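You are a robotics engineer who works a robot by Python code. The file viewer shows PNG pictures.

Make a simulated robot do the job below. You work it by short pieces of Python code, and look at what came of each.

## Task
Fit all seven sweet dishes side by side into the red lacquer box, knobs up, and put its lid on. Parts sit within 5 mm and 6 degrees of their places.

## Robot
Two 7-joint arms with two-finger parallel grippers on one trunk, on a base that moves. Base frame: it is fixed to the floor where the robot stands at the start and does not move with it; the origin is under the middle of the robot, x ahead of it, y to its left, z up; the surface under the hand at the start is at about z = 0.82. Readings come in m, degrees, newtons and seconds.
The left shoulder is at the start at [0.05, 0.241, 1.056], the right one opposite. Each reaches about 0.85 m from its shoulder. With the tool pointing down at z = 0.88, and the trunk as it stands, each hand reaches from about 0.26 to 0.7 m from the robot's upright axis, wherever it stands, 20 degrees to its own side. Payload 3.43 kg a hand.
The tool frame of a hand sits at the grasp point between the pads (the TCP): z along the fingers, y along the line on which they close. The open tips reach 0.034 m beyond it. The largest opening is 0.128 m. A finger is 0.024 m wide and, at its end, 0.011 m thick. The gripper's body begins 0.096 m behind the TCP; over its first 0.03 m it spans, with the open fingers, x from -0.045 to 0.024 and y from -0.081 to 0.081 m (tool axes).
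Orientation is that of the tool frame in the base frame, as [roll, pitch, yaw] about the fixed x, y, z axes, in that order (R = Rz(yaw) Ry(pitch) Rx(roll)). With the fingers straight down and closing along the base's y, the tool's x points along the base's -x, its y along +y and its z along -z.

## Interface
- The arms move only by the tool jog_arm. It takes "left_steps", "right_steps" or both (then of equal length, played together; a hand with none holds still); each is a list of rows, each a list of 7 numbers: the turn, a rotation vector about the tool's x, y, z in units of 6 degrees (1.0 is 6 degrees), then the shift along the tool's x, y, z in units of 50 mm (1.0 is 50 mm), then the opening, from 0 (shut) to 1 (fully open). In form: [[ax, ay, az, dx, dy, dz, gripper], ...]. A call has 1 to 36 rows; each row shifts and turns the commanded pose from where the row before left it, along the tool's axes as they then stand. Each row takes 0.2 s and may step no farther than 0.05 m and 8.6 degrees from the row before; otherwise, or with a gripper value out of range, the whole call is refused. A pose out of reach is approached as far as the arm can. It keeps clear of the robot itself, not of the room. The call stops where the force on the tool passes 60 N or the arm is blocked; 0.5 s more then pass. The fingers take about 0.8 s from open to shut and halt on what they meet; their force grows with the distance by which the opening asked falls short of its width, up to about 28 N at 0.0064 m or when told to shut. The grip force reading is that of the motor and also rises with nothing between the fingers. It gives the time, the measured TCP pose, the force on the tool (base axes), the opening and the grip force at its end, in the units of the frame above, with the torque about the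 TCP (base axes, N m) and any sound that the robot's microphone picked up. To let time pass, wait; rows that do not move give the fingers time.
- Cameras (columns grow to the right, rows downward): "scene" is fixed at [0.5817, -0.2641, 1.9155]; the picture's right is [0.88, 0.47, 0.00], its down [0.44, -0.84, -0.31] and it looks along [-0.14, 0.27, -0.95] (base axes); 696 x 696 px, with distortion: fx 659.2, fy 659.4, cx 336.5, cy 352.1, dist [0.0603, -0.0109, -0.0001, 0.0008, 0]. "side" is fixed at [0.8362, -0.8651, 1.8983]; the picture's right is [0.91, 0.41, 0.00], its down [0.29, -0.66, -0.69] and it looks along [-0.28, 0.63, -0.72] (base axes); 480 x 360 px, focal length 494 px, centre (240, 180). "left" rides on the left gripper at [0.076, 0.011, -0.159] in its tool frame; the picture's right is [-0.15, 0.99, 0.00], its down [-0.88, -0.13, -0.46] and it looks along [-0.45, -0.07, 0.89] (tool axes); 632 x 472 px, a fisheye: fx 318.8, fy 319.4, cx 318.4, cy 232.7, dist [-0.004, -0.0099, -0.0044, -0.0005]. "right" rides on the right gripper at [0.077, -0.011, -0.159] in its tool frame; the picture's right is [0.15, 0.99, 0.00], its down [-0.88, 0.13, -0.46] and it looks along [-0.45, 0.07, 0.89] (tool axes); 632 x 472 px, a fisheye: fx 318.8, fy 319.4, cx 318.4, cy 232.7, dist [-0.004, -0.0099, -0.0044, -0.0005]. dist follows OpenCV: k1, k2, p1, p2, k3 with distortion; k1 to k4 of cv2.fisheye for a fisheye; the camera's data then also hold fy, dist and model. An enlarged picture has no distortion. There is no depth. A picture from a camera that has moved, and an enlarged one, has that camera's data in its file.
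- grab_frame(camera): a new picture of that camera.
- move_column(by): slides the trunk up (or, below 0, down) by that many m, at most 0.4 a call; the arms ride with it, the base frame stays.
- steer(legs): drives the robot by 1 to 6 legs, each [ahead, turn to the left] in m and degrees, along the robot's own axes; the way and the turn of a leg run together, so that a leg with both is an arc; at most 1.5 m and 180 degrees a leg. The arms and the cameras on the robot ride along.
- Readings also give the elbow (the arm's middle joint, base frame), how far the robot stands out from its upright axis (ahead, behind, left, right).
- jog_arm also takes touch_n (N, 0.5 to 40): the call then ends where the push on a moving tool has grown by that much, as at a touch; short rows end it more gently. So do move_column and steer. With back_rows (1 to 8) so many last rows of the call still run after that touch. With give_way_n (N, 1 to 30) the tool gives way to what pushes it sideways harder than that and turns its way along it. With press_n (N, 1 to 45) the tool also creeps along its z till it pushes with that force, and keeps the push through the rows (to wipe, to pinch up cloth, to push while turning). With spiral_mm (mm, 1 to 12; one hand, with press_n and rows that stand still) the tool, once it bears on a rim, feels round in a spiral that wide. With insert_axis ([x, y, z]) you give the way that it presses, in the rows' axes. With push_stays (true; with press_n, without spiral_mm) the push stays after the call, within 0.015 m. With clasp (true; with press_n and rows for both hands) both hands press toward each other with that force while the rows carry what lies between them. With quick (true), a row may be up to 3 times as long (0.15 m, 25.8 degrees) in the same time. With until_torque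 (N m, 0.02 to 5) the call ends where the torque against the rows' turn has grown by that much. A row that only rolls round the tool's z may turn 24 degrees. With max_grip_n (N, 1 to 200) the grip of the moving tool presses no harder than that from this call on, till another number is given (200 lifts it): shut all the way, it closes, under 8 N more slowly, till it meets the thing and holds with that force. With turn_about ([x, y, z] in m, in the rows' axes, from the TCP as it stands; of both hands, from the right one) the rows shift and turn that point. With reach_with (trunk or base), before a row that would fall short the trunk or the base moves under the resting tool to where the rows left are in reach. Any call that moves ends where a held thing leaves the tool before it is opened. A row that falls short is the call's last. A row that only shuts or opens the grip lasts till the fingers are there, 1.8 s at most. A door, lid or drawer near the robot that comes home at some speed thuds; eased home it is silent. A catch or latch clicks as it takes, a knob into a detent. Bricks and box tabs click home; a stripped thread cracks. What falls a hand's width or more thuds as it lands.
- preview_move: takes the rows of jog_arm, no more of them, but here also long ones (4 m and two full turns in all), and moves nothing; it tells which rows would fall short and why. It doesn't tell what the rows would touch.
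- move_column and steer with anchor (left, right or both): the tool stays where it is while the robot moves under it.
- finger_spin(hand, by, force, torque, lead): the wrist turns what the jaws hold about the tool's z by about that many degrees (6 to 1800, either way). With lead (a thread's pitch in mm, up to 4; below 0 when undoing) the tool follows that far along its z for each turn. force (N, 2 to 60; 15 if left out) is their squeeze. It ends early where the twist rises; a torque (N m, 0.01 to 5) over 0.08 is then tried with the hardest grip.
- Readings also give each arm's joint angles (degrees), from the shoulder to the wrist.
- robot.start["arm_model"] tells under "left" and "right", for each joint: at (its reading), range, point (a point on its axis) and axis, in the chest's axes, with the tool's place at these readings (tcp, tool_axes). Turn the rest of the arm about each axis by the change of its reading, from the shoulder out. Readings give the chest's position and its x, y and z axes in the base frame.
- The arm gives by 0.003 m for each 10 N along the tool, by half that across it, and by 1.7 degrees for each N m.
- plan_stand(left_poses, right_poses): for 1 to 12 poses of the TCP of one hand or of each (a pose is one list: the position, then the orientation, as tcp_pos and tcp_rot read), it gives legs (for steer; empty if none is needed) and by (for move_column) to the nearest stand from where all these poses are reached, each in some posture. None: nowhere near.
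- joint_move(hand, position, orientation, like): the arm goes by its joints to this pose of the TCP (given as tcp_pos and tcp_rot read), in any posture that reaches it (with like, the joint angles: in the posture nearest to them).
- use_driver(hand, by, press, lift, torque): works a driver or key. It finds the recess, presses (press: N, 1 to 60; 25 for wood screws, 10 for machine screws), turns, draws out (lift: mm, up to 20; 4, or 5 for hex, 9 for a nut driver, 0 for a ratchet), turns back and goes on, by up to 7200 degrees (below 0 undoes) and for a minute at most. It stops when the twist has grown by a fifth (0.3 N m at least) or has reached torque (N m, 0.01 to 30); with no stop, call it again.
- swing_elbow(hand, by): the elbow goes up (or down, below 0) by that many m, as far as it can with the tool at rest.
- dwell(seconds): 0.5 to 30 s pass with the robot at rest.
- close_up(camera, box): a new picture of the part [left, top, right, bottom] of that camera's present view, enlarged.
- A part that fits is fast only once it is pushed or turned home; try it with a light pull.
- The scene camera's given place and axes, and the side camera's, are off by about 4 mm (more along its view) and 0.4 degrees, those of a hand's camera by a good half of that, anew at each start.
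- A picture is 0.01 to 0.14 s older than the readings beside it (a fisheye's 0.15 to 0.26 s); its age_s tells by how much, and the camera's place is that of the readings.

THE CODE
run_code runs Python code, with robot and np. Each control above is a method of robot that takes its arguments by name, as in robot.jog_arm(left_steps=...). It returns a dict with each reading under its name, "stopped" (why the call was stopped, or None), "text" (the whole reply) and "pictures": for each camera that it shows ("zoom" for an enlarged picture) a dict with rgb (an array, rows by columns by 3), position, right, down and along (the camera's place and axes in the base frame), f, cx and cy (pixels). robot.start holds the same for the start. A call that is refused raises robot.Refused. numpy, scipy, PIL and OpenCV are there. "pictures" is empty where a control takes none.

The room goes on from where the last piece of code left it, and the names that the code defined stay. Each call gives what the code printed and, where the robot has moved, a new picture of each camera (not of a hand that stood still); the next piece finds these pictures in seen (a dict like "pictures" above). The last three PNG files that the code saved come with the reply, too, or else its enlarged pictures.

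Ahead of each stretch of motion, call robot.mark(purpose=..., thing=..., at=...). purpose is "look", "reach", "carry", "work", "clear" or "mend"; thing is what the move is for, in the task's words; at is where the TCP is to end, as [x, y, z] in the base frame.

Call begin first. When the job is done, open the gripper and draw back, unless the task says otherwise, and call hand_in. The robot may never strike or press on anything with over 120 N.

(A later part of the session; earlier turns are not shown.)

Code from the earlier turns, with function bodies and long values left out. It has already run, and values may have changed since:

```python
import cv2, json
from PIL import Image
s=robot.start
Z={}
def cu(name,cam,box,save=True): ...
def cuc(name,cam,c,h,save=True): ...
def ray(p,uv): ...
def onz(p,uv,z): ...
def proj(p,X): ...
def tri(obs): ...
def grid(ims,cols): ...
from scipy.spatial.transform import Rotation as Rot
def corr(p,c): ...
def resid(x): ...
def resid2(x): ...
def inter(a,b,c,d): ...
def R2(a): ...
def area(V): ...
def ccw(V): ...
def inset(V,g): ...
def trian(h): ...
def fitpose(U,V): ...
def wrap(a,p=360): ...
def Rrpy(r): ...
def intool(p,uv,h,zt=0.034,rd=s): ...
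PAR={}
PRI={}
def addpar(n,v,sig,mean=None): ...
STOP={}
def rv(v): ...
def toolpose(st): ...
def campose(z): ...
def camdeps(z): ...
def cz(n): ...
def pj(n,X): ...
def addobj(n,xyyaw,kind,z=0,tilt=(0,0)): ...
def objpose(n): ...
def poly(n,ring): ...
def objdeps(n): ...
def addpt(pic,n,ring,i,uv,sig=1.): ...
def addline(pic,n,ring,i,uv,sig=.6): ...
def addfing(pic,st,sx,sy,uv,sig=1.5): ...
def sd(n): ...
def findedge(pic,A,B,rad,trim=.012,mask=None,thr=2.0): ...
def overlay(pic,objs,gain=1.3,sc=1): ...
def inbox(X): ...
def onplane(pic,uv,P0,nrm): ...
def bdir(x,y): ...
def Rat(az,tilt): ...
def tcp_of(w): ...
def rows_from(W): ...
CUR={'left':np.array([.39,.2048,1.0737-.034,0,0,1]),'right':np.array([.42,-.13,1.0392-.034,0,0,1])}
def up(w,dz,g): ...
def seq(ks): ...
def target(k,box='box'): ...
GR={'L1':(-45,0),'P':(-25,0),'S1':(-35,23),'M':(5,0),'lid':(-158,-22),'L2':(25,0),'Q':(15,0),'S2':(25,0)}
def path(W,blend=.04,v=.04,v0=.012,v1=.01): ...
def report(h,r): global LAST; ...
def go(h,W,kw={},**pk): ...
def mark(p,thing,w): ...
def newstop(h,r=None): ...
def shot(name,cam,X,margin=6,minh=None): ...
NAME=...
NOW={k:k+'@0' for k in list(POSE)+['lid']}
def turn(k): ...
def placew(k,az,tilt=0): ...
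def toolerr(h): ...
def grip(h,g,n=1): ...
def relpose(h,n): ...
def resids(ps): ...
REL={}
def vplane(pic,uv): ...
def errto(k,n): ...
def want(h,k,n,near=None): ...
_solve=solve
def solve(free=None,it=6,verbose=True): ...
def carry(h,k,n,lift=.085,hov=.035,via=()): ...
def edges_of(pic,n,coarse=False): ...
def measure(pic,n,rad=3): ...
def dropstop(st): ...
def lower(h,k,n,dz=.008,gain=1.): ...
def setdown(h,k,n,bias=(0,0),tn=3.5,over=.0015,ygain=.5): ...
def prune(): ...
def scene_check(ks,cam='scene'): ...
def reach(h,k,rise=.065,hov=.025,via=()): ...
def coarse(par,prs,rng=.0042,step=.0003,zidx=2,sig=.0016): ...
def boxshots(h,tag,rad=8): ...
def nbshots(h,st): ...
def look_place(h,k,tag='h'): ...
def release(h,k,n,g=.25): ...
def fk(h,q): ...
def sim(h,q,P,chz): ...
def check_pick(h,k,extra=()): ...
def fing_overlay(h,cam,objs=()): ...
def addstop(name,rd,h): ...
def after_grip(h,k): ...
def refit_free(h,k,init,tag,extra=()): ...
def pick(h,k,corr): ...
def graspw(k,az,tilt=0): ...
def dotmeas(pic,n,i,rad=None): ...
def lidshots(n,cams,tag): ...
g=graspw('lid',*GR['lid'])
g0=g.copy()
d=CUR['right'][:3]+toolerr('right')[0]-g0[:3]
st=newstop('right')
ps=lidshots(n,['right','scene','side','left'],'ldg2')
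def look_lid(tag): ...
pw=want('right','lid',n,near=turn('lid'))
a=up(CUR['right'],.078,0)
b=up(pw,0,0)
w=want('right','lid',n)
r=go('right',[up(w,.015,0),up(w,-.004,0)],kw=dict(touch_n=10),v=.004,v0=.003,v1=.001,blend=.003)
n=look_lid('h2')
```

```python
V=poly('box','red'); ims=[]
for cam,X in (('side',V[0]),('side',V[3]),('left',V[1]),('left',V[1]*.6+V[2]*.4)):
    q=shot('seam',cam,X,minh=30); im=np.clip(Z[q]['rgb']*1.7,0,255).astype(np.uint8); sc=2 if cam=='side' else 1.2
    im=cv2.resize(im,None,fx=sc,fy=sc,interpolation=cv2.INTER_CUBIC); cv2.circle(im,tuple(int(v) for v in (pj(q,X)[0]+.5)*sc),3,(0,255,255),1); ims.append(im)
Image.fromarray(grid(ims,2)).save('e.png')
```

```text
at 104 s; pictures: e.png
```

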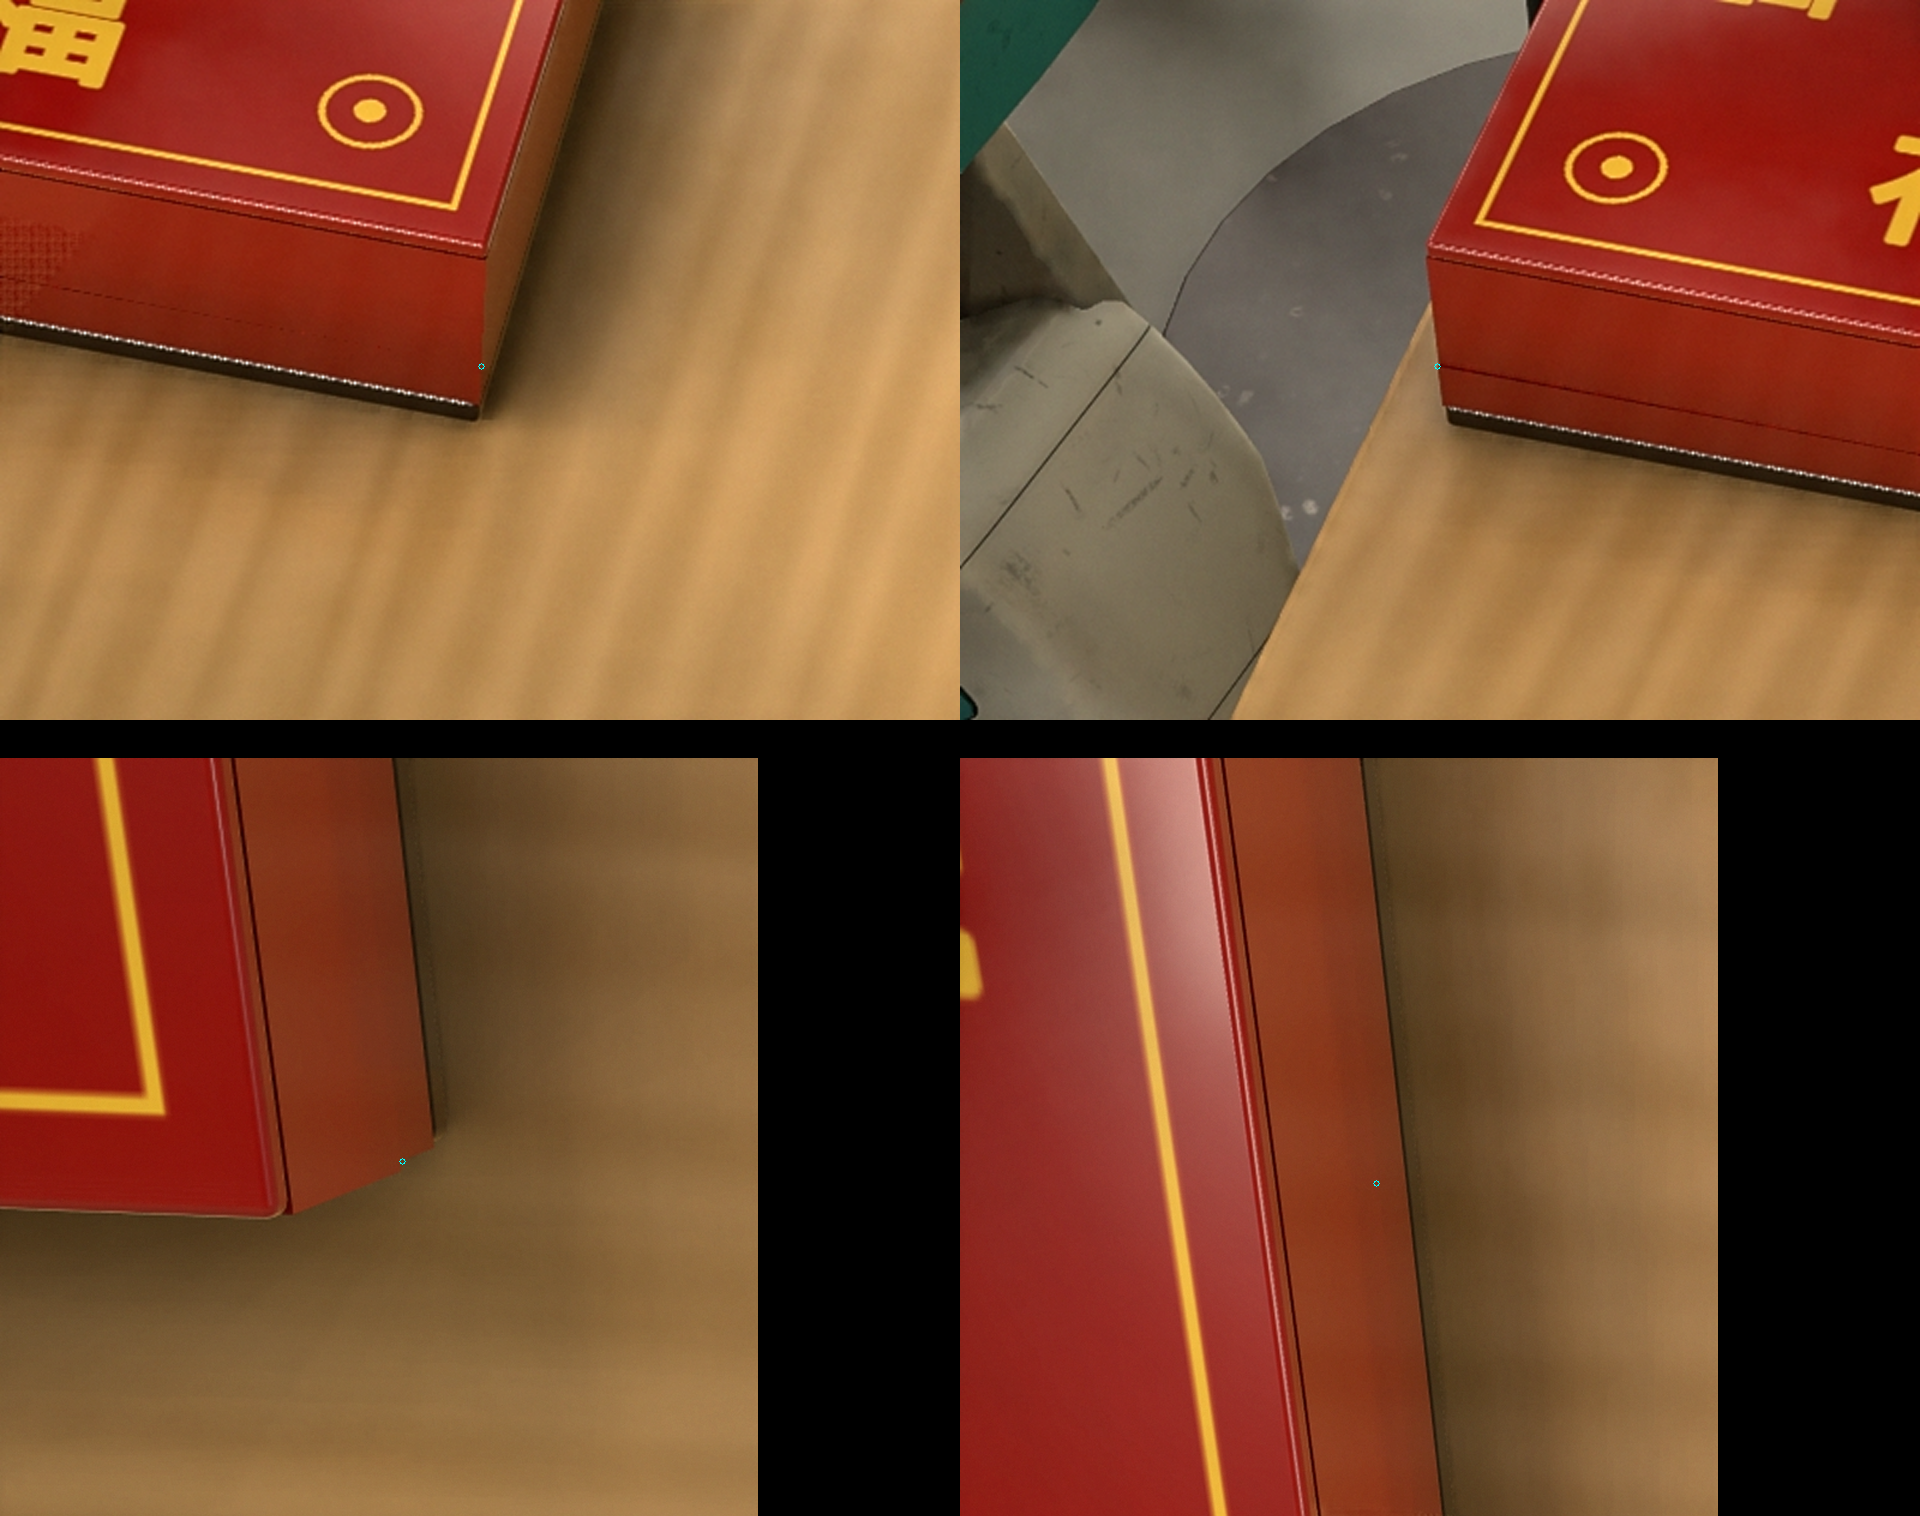

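```python
END=np.array([.44,-.10,1.0,CUR['right'][3],-8,1.])
mark('clear',NAME['lid'],END)
r=grip('right',.42)
W=[up(CUR['right'],.06,.5),END]
pv=robot.preview_move(right_steps=rows_from(path([CUR['right']]+W)))['text']; print(pv)
assert pv.startswith('every')
r=go('right',W); newstop('right')
m='lid@fin'; addobj(m,PAR[n][:3],'free',PAR[n][3]); ps=lidshots(m,['scene','side','left'],'fin'); _solve([m]); e,ea=errto('lid',m)
print(resids(ps),(R2(-PAR['box'][2])@e[:2]*1000).round(2),e[2],ea,np.degrees(PAR[m][4:]))
df=np.abs(r['pictures']['scene']['rgb'].astype(int)-s['pictures']['scene']['rgb']).max(2) if 'scene' in r['pictures'] else np.abs(robot.grab_frame(camera='scene')['pictures']['scene']['rgb'].astype(int)-s['pictures']['scene']['rgb']).max(2)
q2=shot('finb','side',np.r_[poly(m,'o'),poly('box','red')],margin=10)
Image.fromarray(grid([cv2.resize(Z[q2]['rgb'],None,fx=2,fy=2),np.dstack([np.clip(df*3,0,255).astype(np.uint8)]*3)],2)).save('e.png')
```

```text
t 104.4 stop None err mm [1.2 1.2 0.4] deg [ 0.3  -0.32 -0.32] F [0.1, 0.0, 0.2] T [0.0, 0.0, -0.03] w 0.054 0.1
   q [114.7, -12.4, -102.8, 95.6, -86.4, 69.7, 90.3] elbow [0.3223, -0.1534, 1.2364] chest [0.0002, 0.0004, 1.1162] {'left_mean force': [0.14, 0.18, 0.02], 'right_mean force': [-0.12, -0.02, -0.91], "right joints allow a turn about the tool's z of": [80.0, -260.0]}
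every row is in reach
t 107.1 stop None err mm [ 0.3  0.7 -0.4] deg [ 0.41 -0.29 -0.45] F [-0.7, 0.0, -0.1] T [0.03, 0.0, -0.01] w 0.1256 0.2
   q [118.8, 32.6, -96.8, 104.6, -70.9, 87.4, 53.6] elbow [0.2881, -0.3917, 1.2431] chest [0.0002, 0.0004, 1.1159] {"right joints allow a turn about the tool's z of": [140.0, -230.0]}
n 14 med 0.15 >3: 0
[[0.0], [0.2], [0.3], [0.2], [0.2], [0.2], [0.2]] [0.48 0.49] 0.0017035100870219644 -0.24788964406890557 [ 0.0106 -0.035 ]
at 107 s; pictures: scene, right, side, e.png
```

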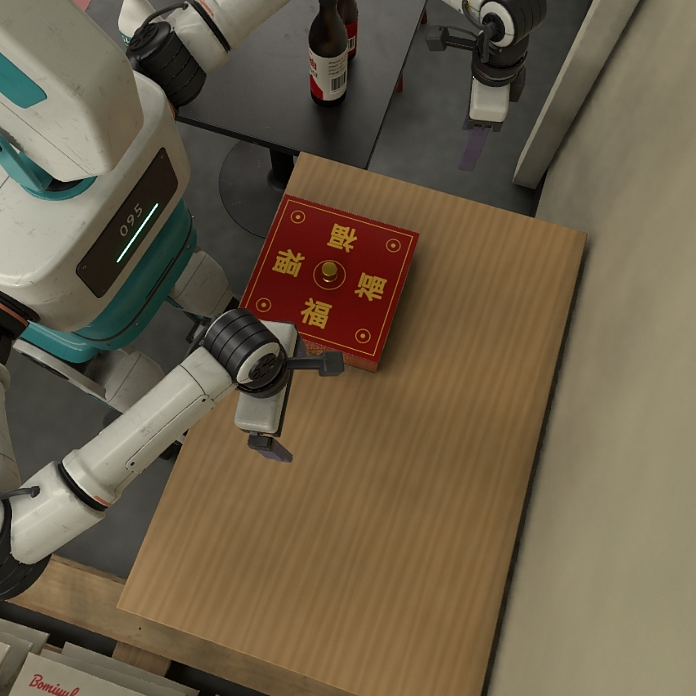

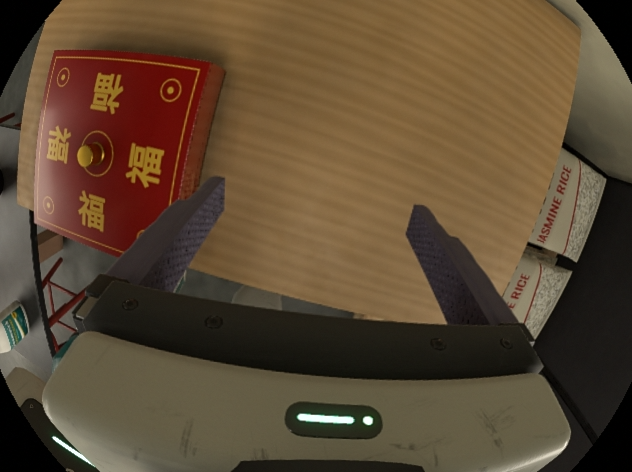

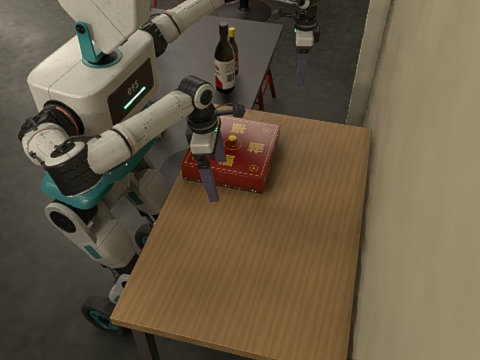

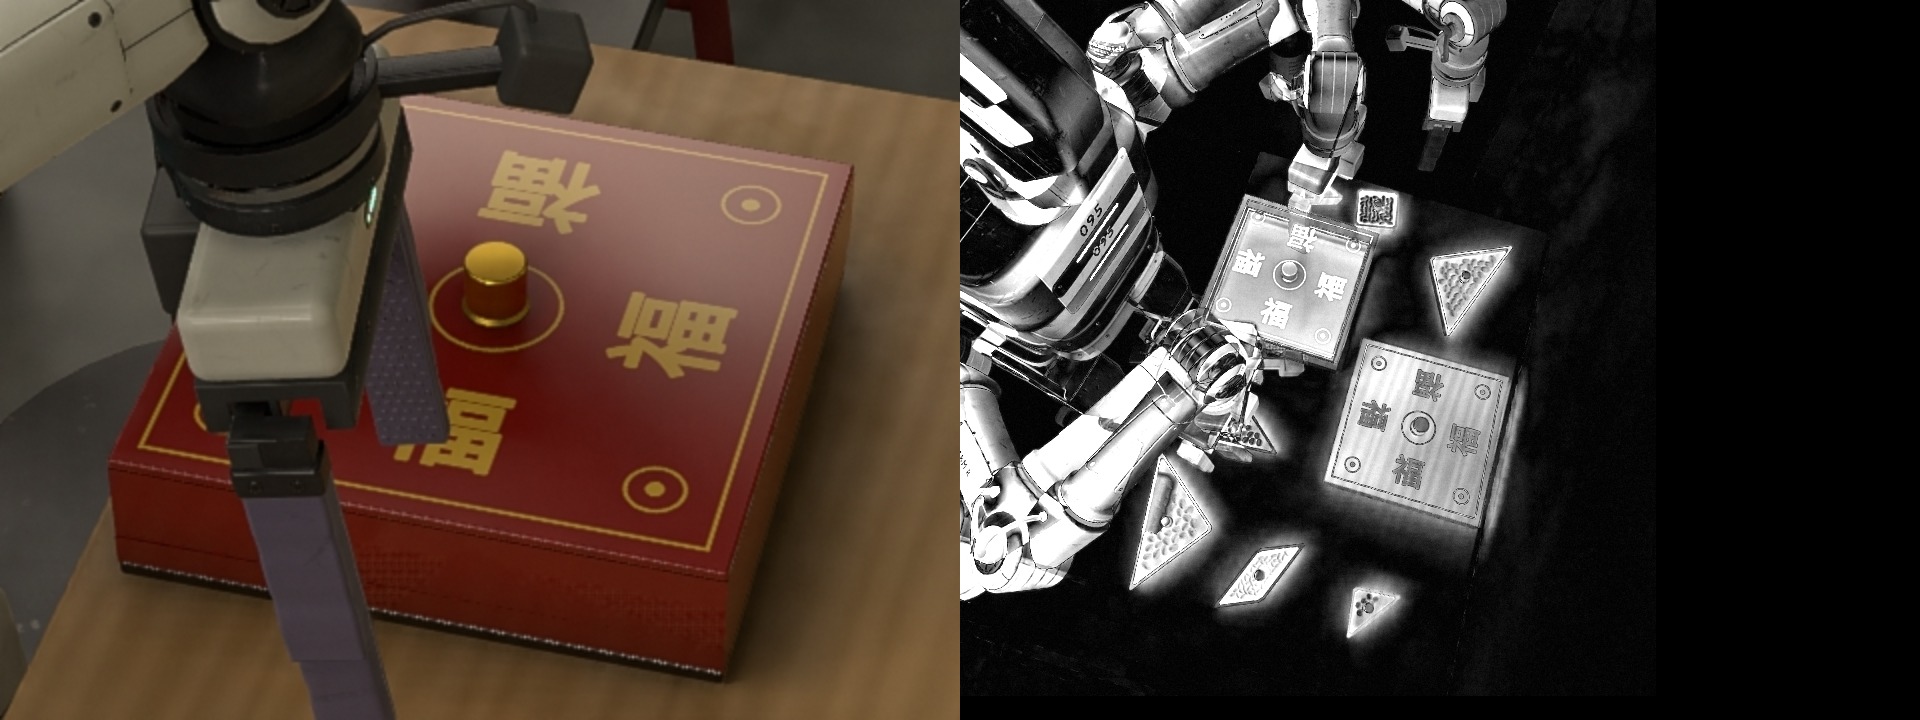

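Request:
hand_in()

```text
Handed in.
```

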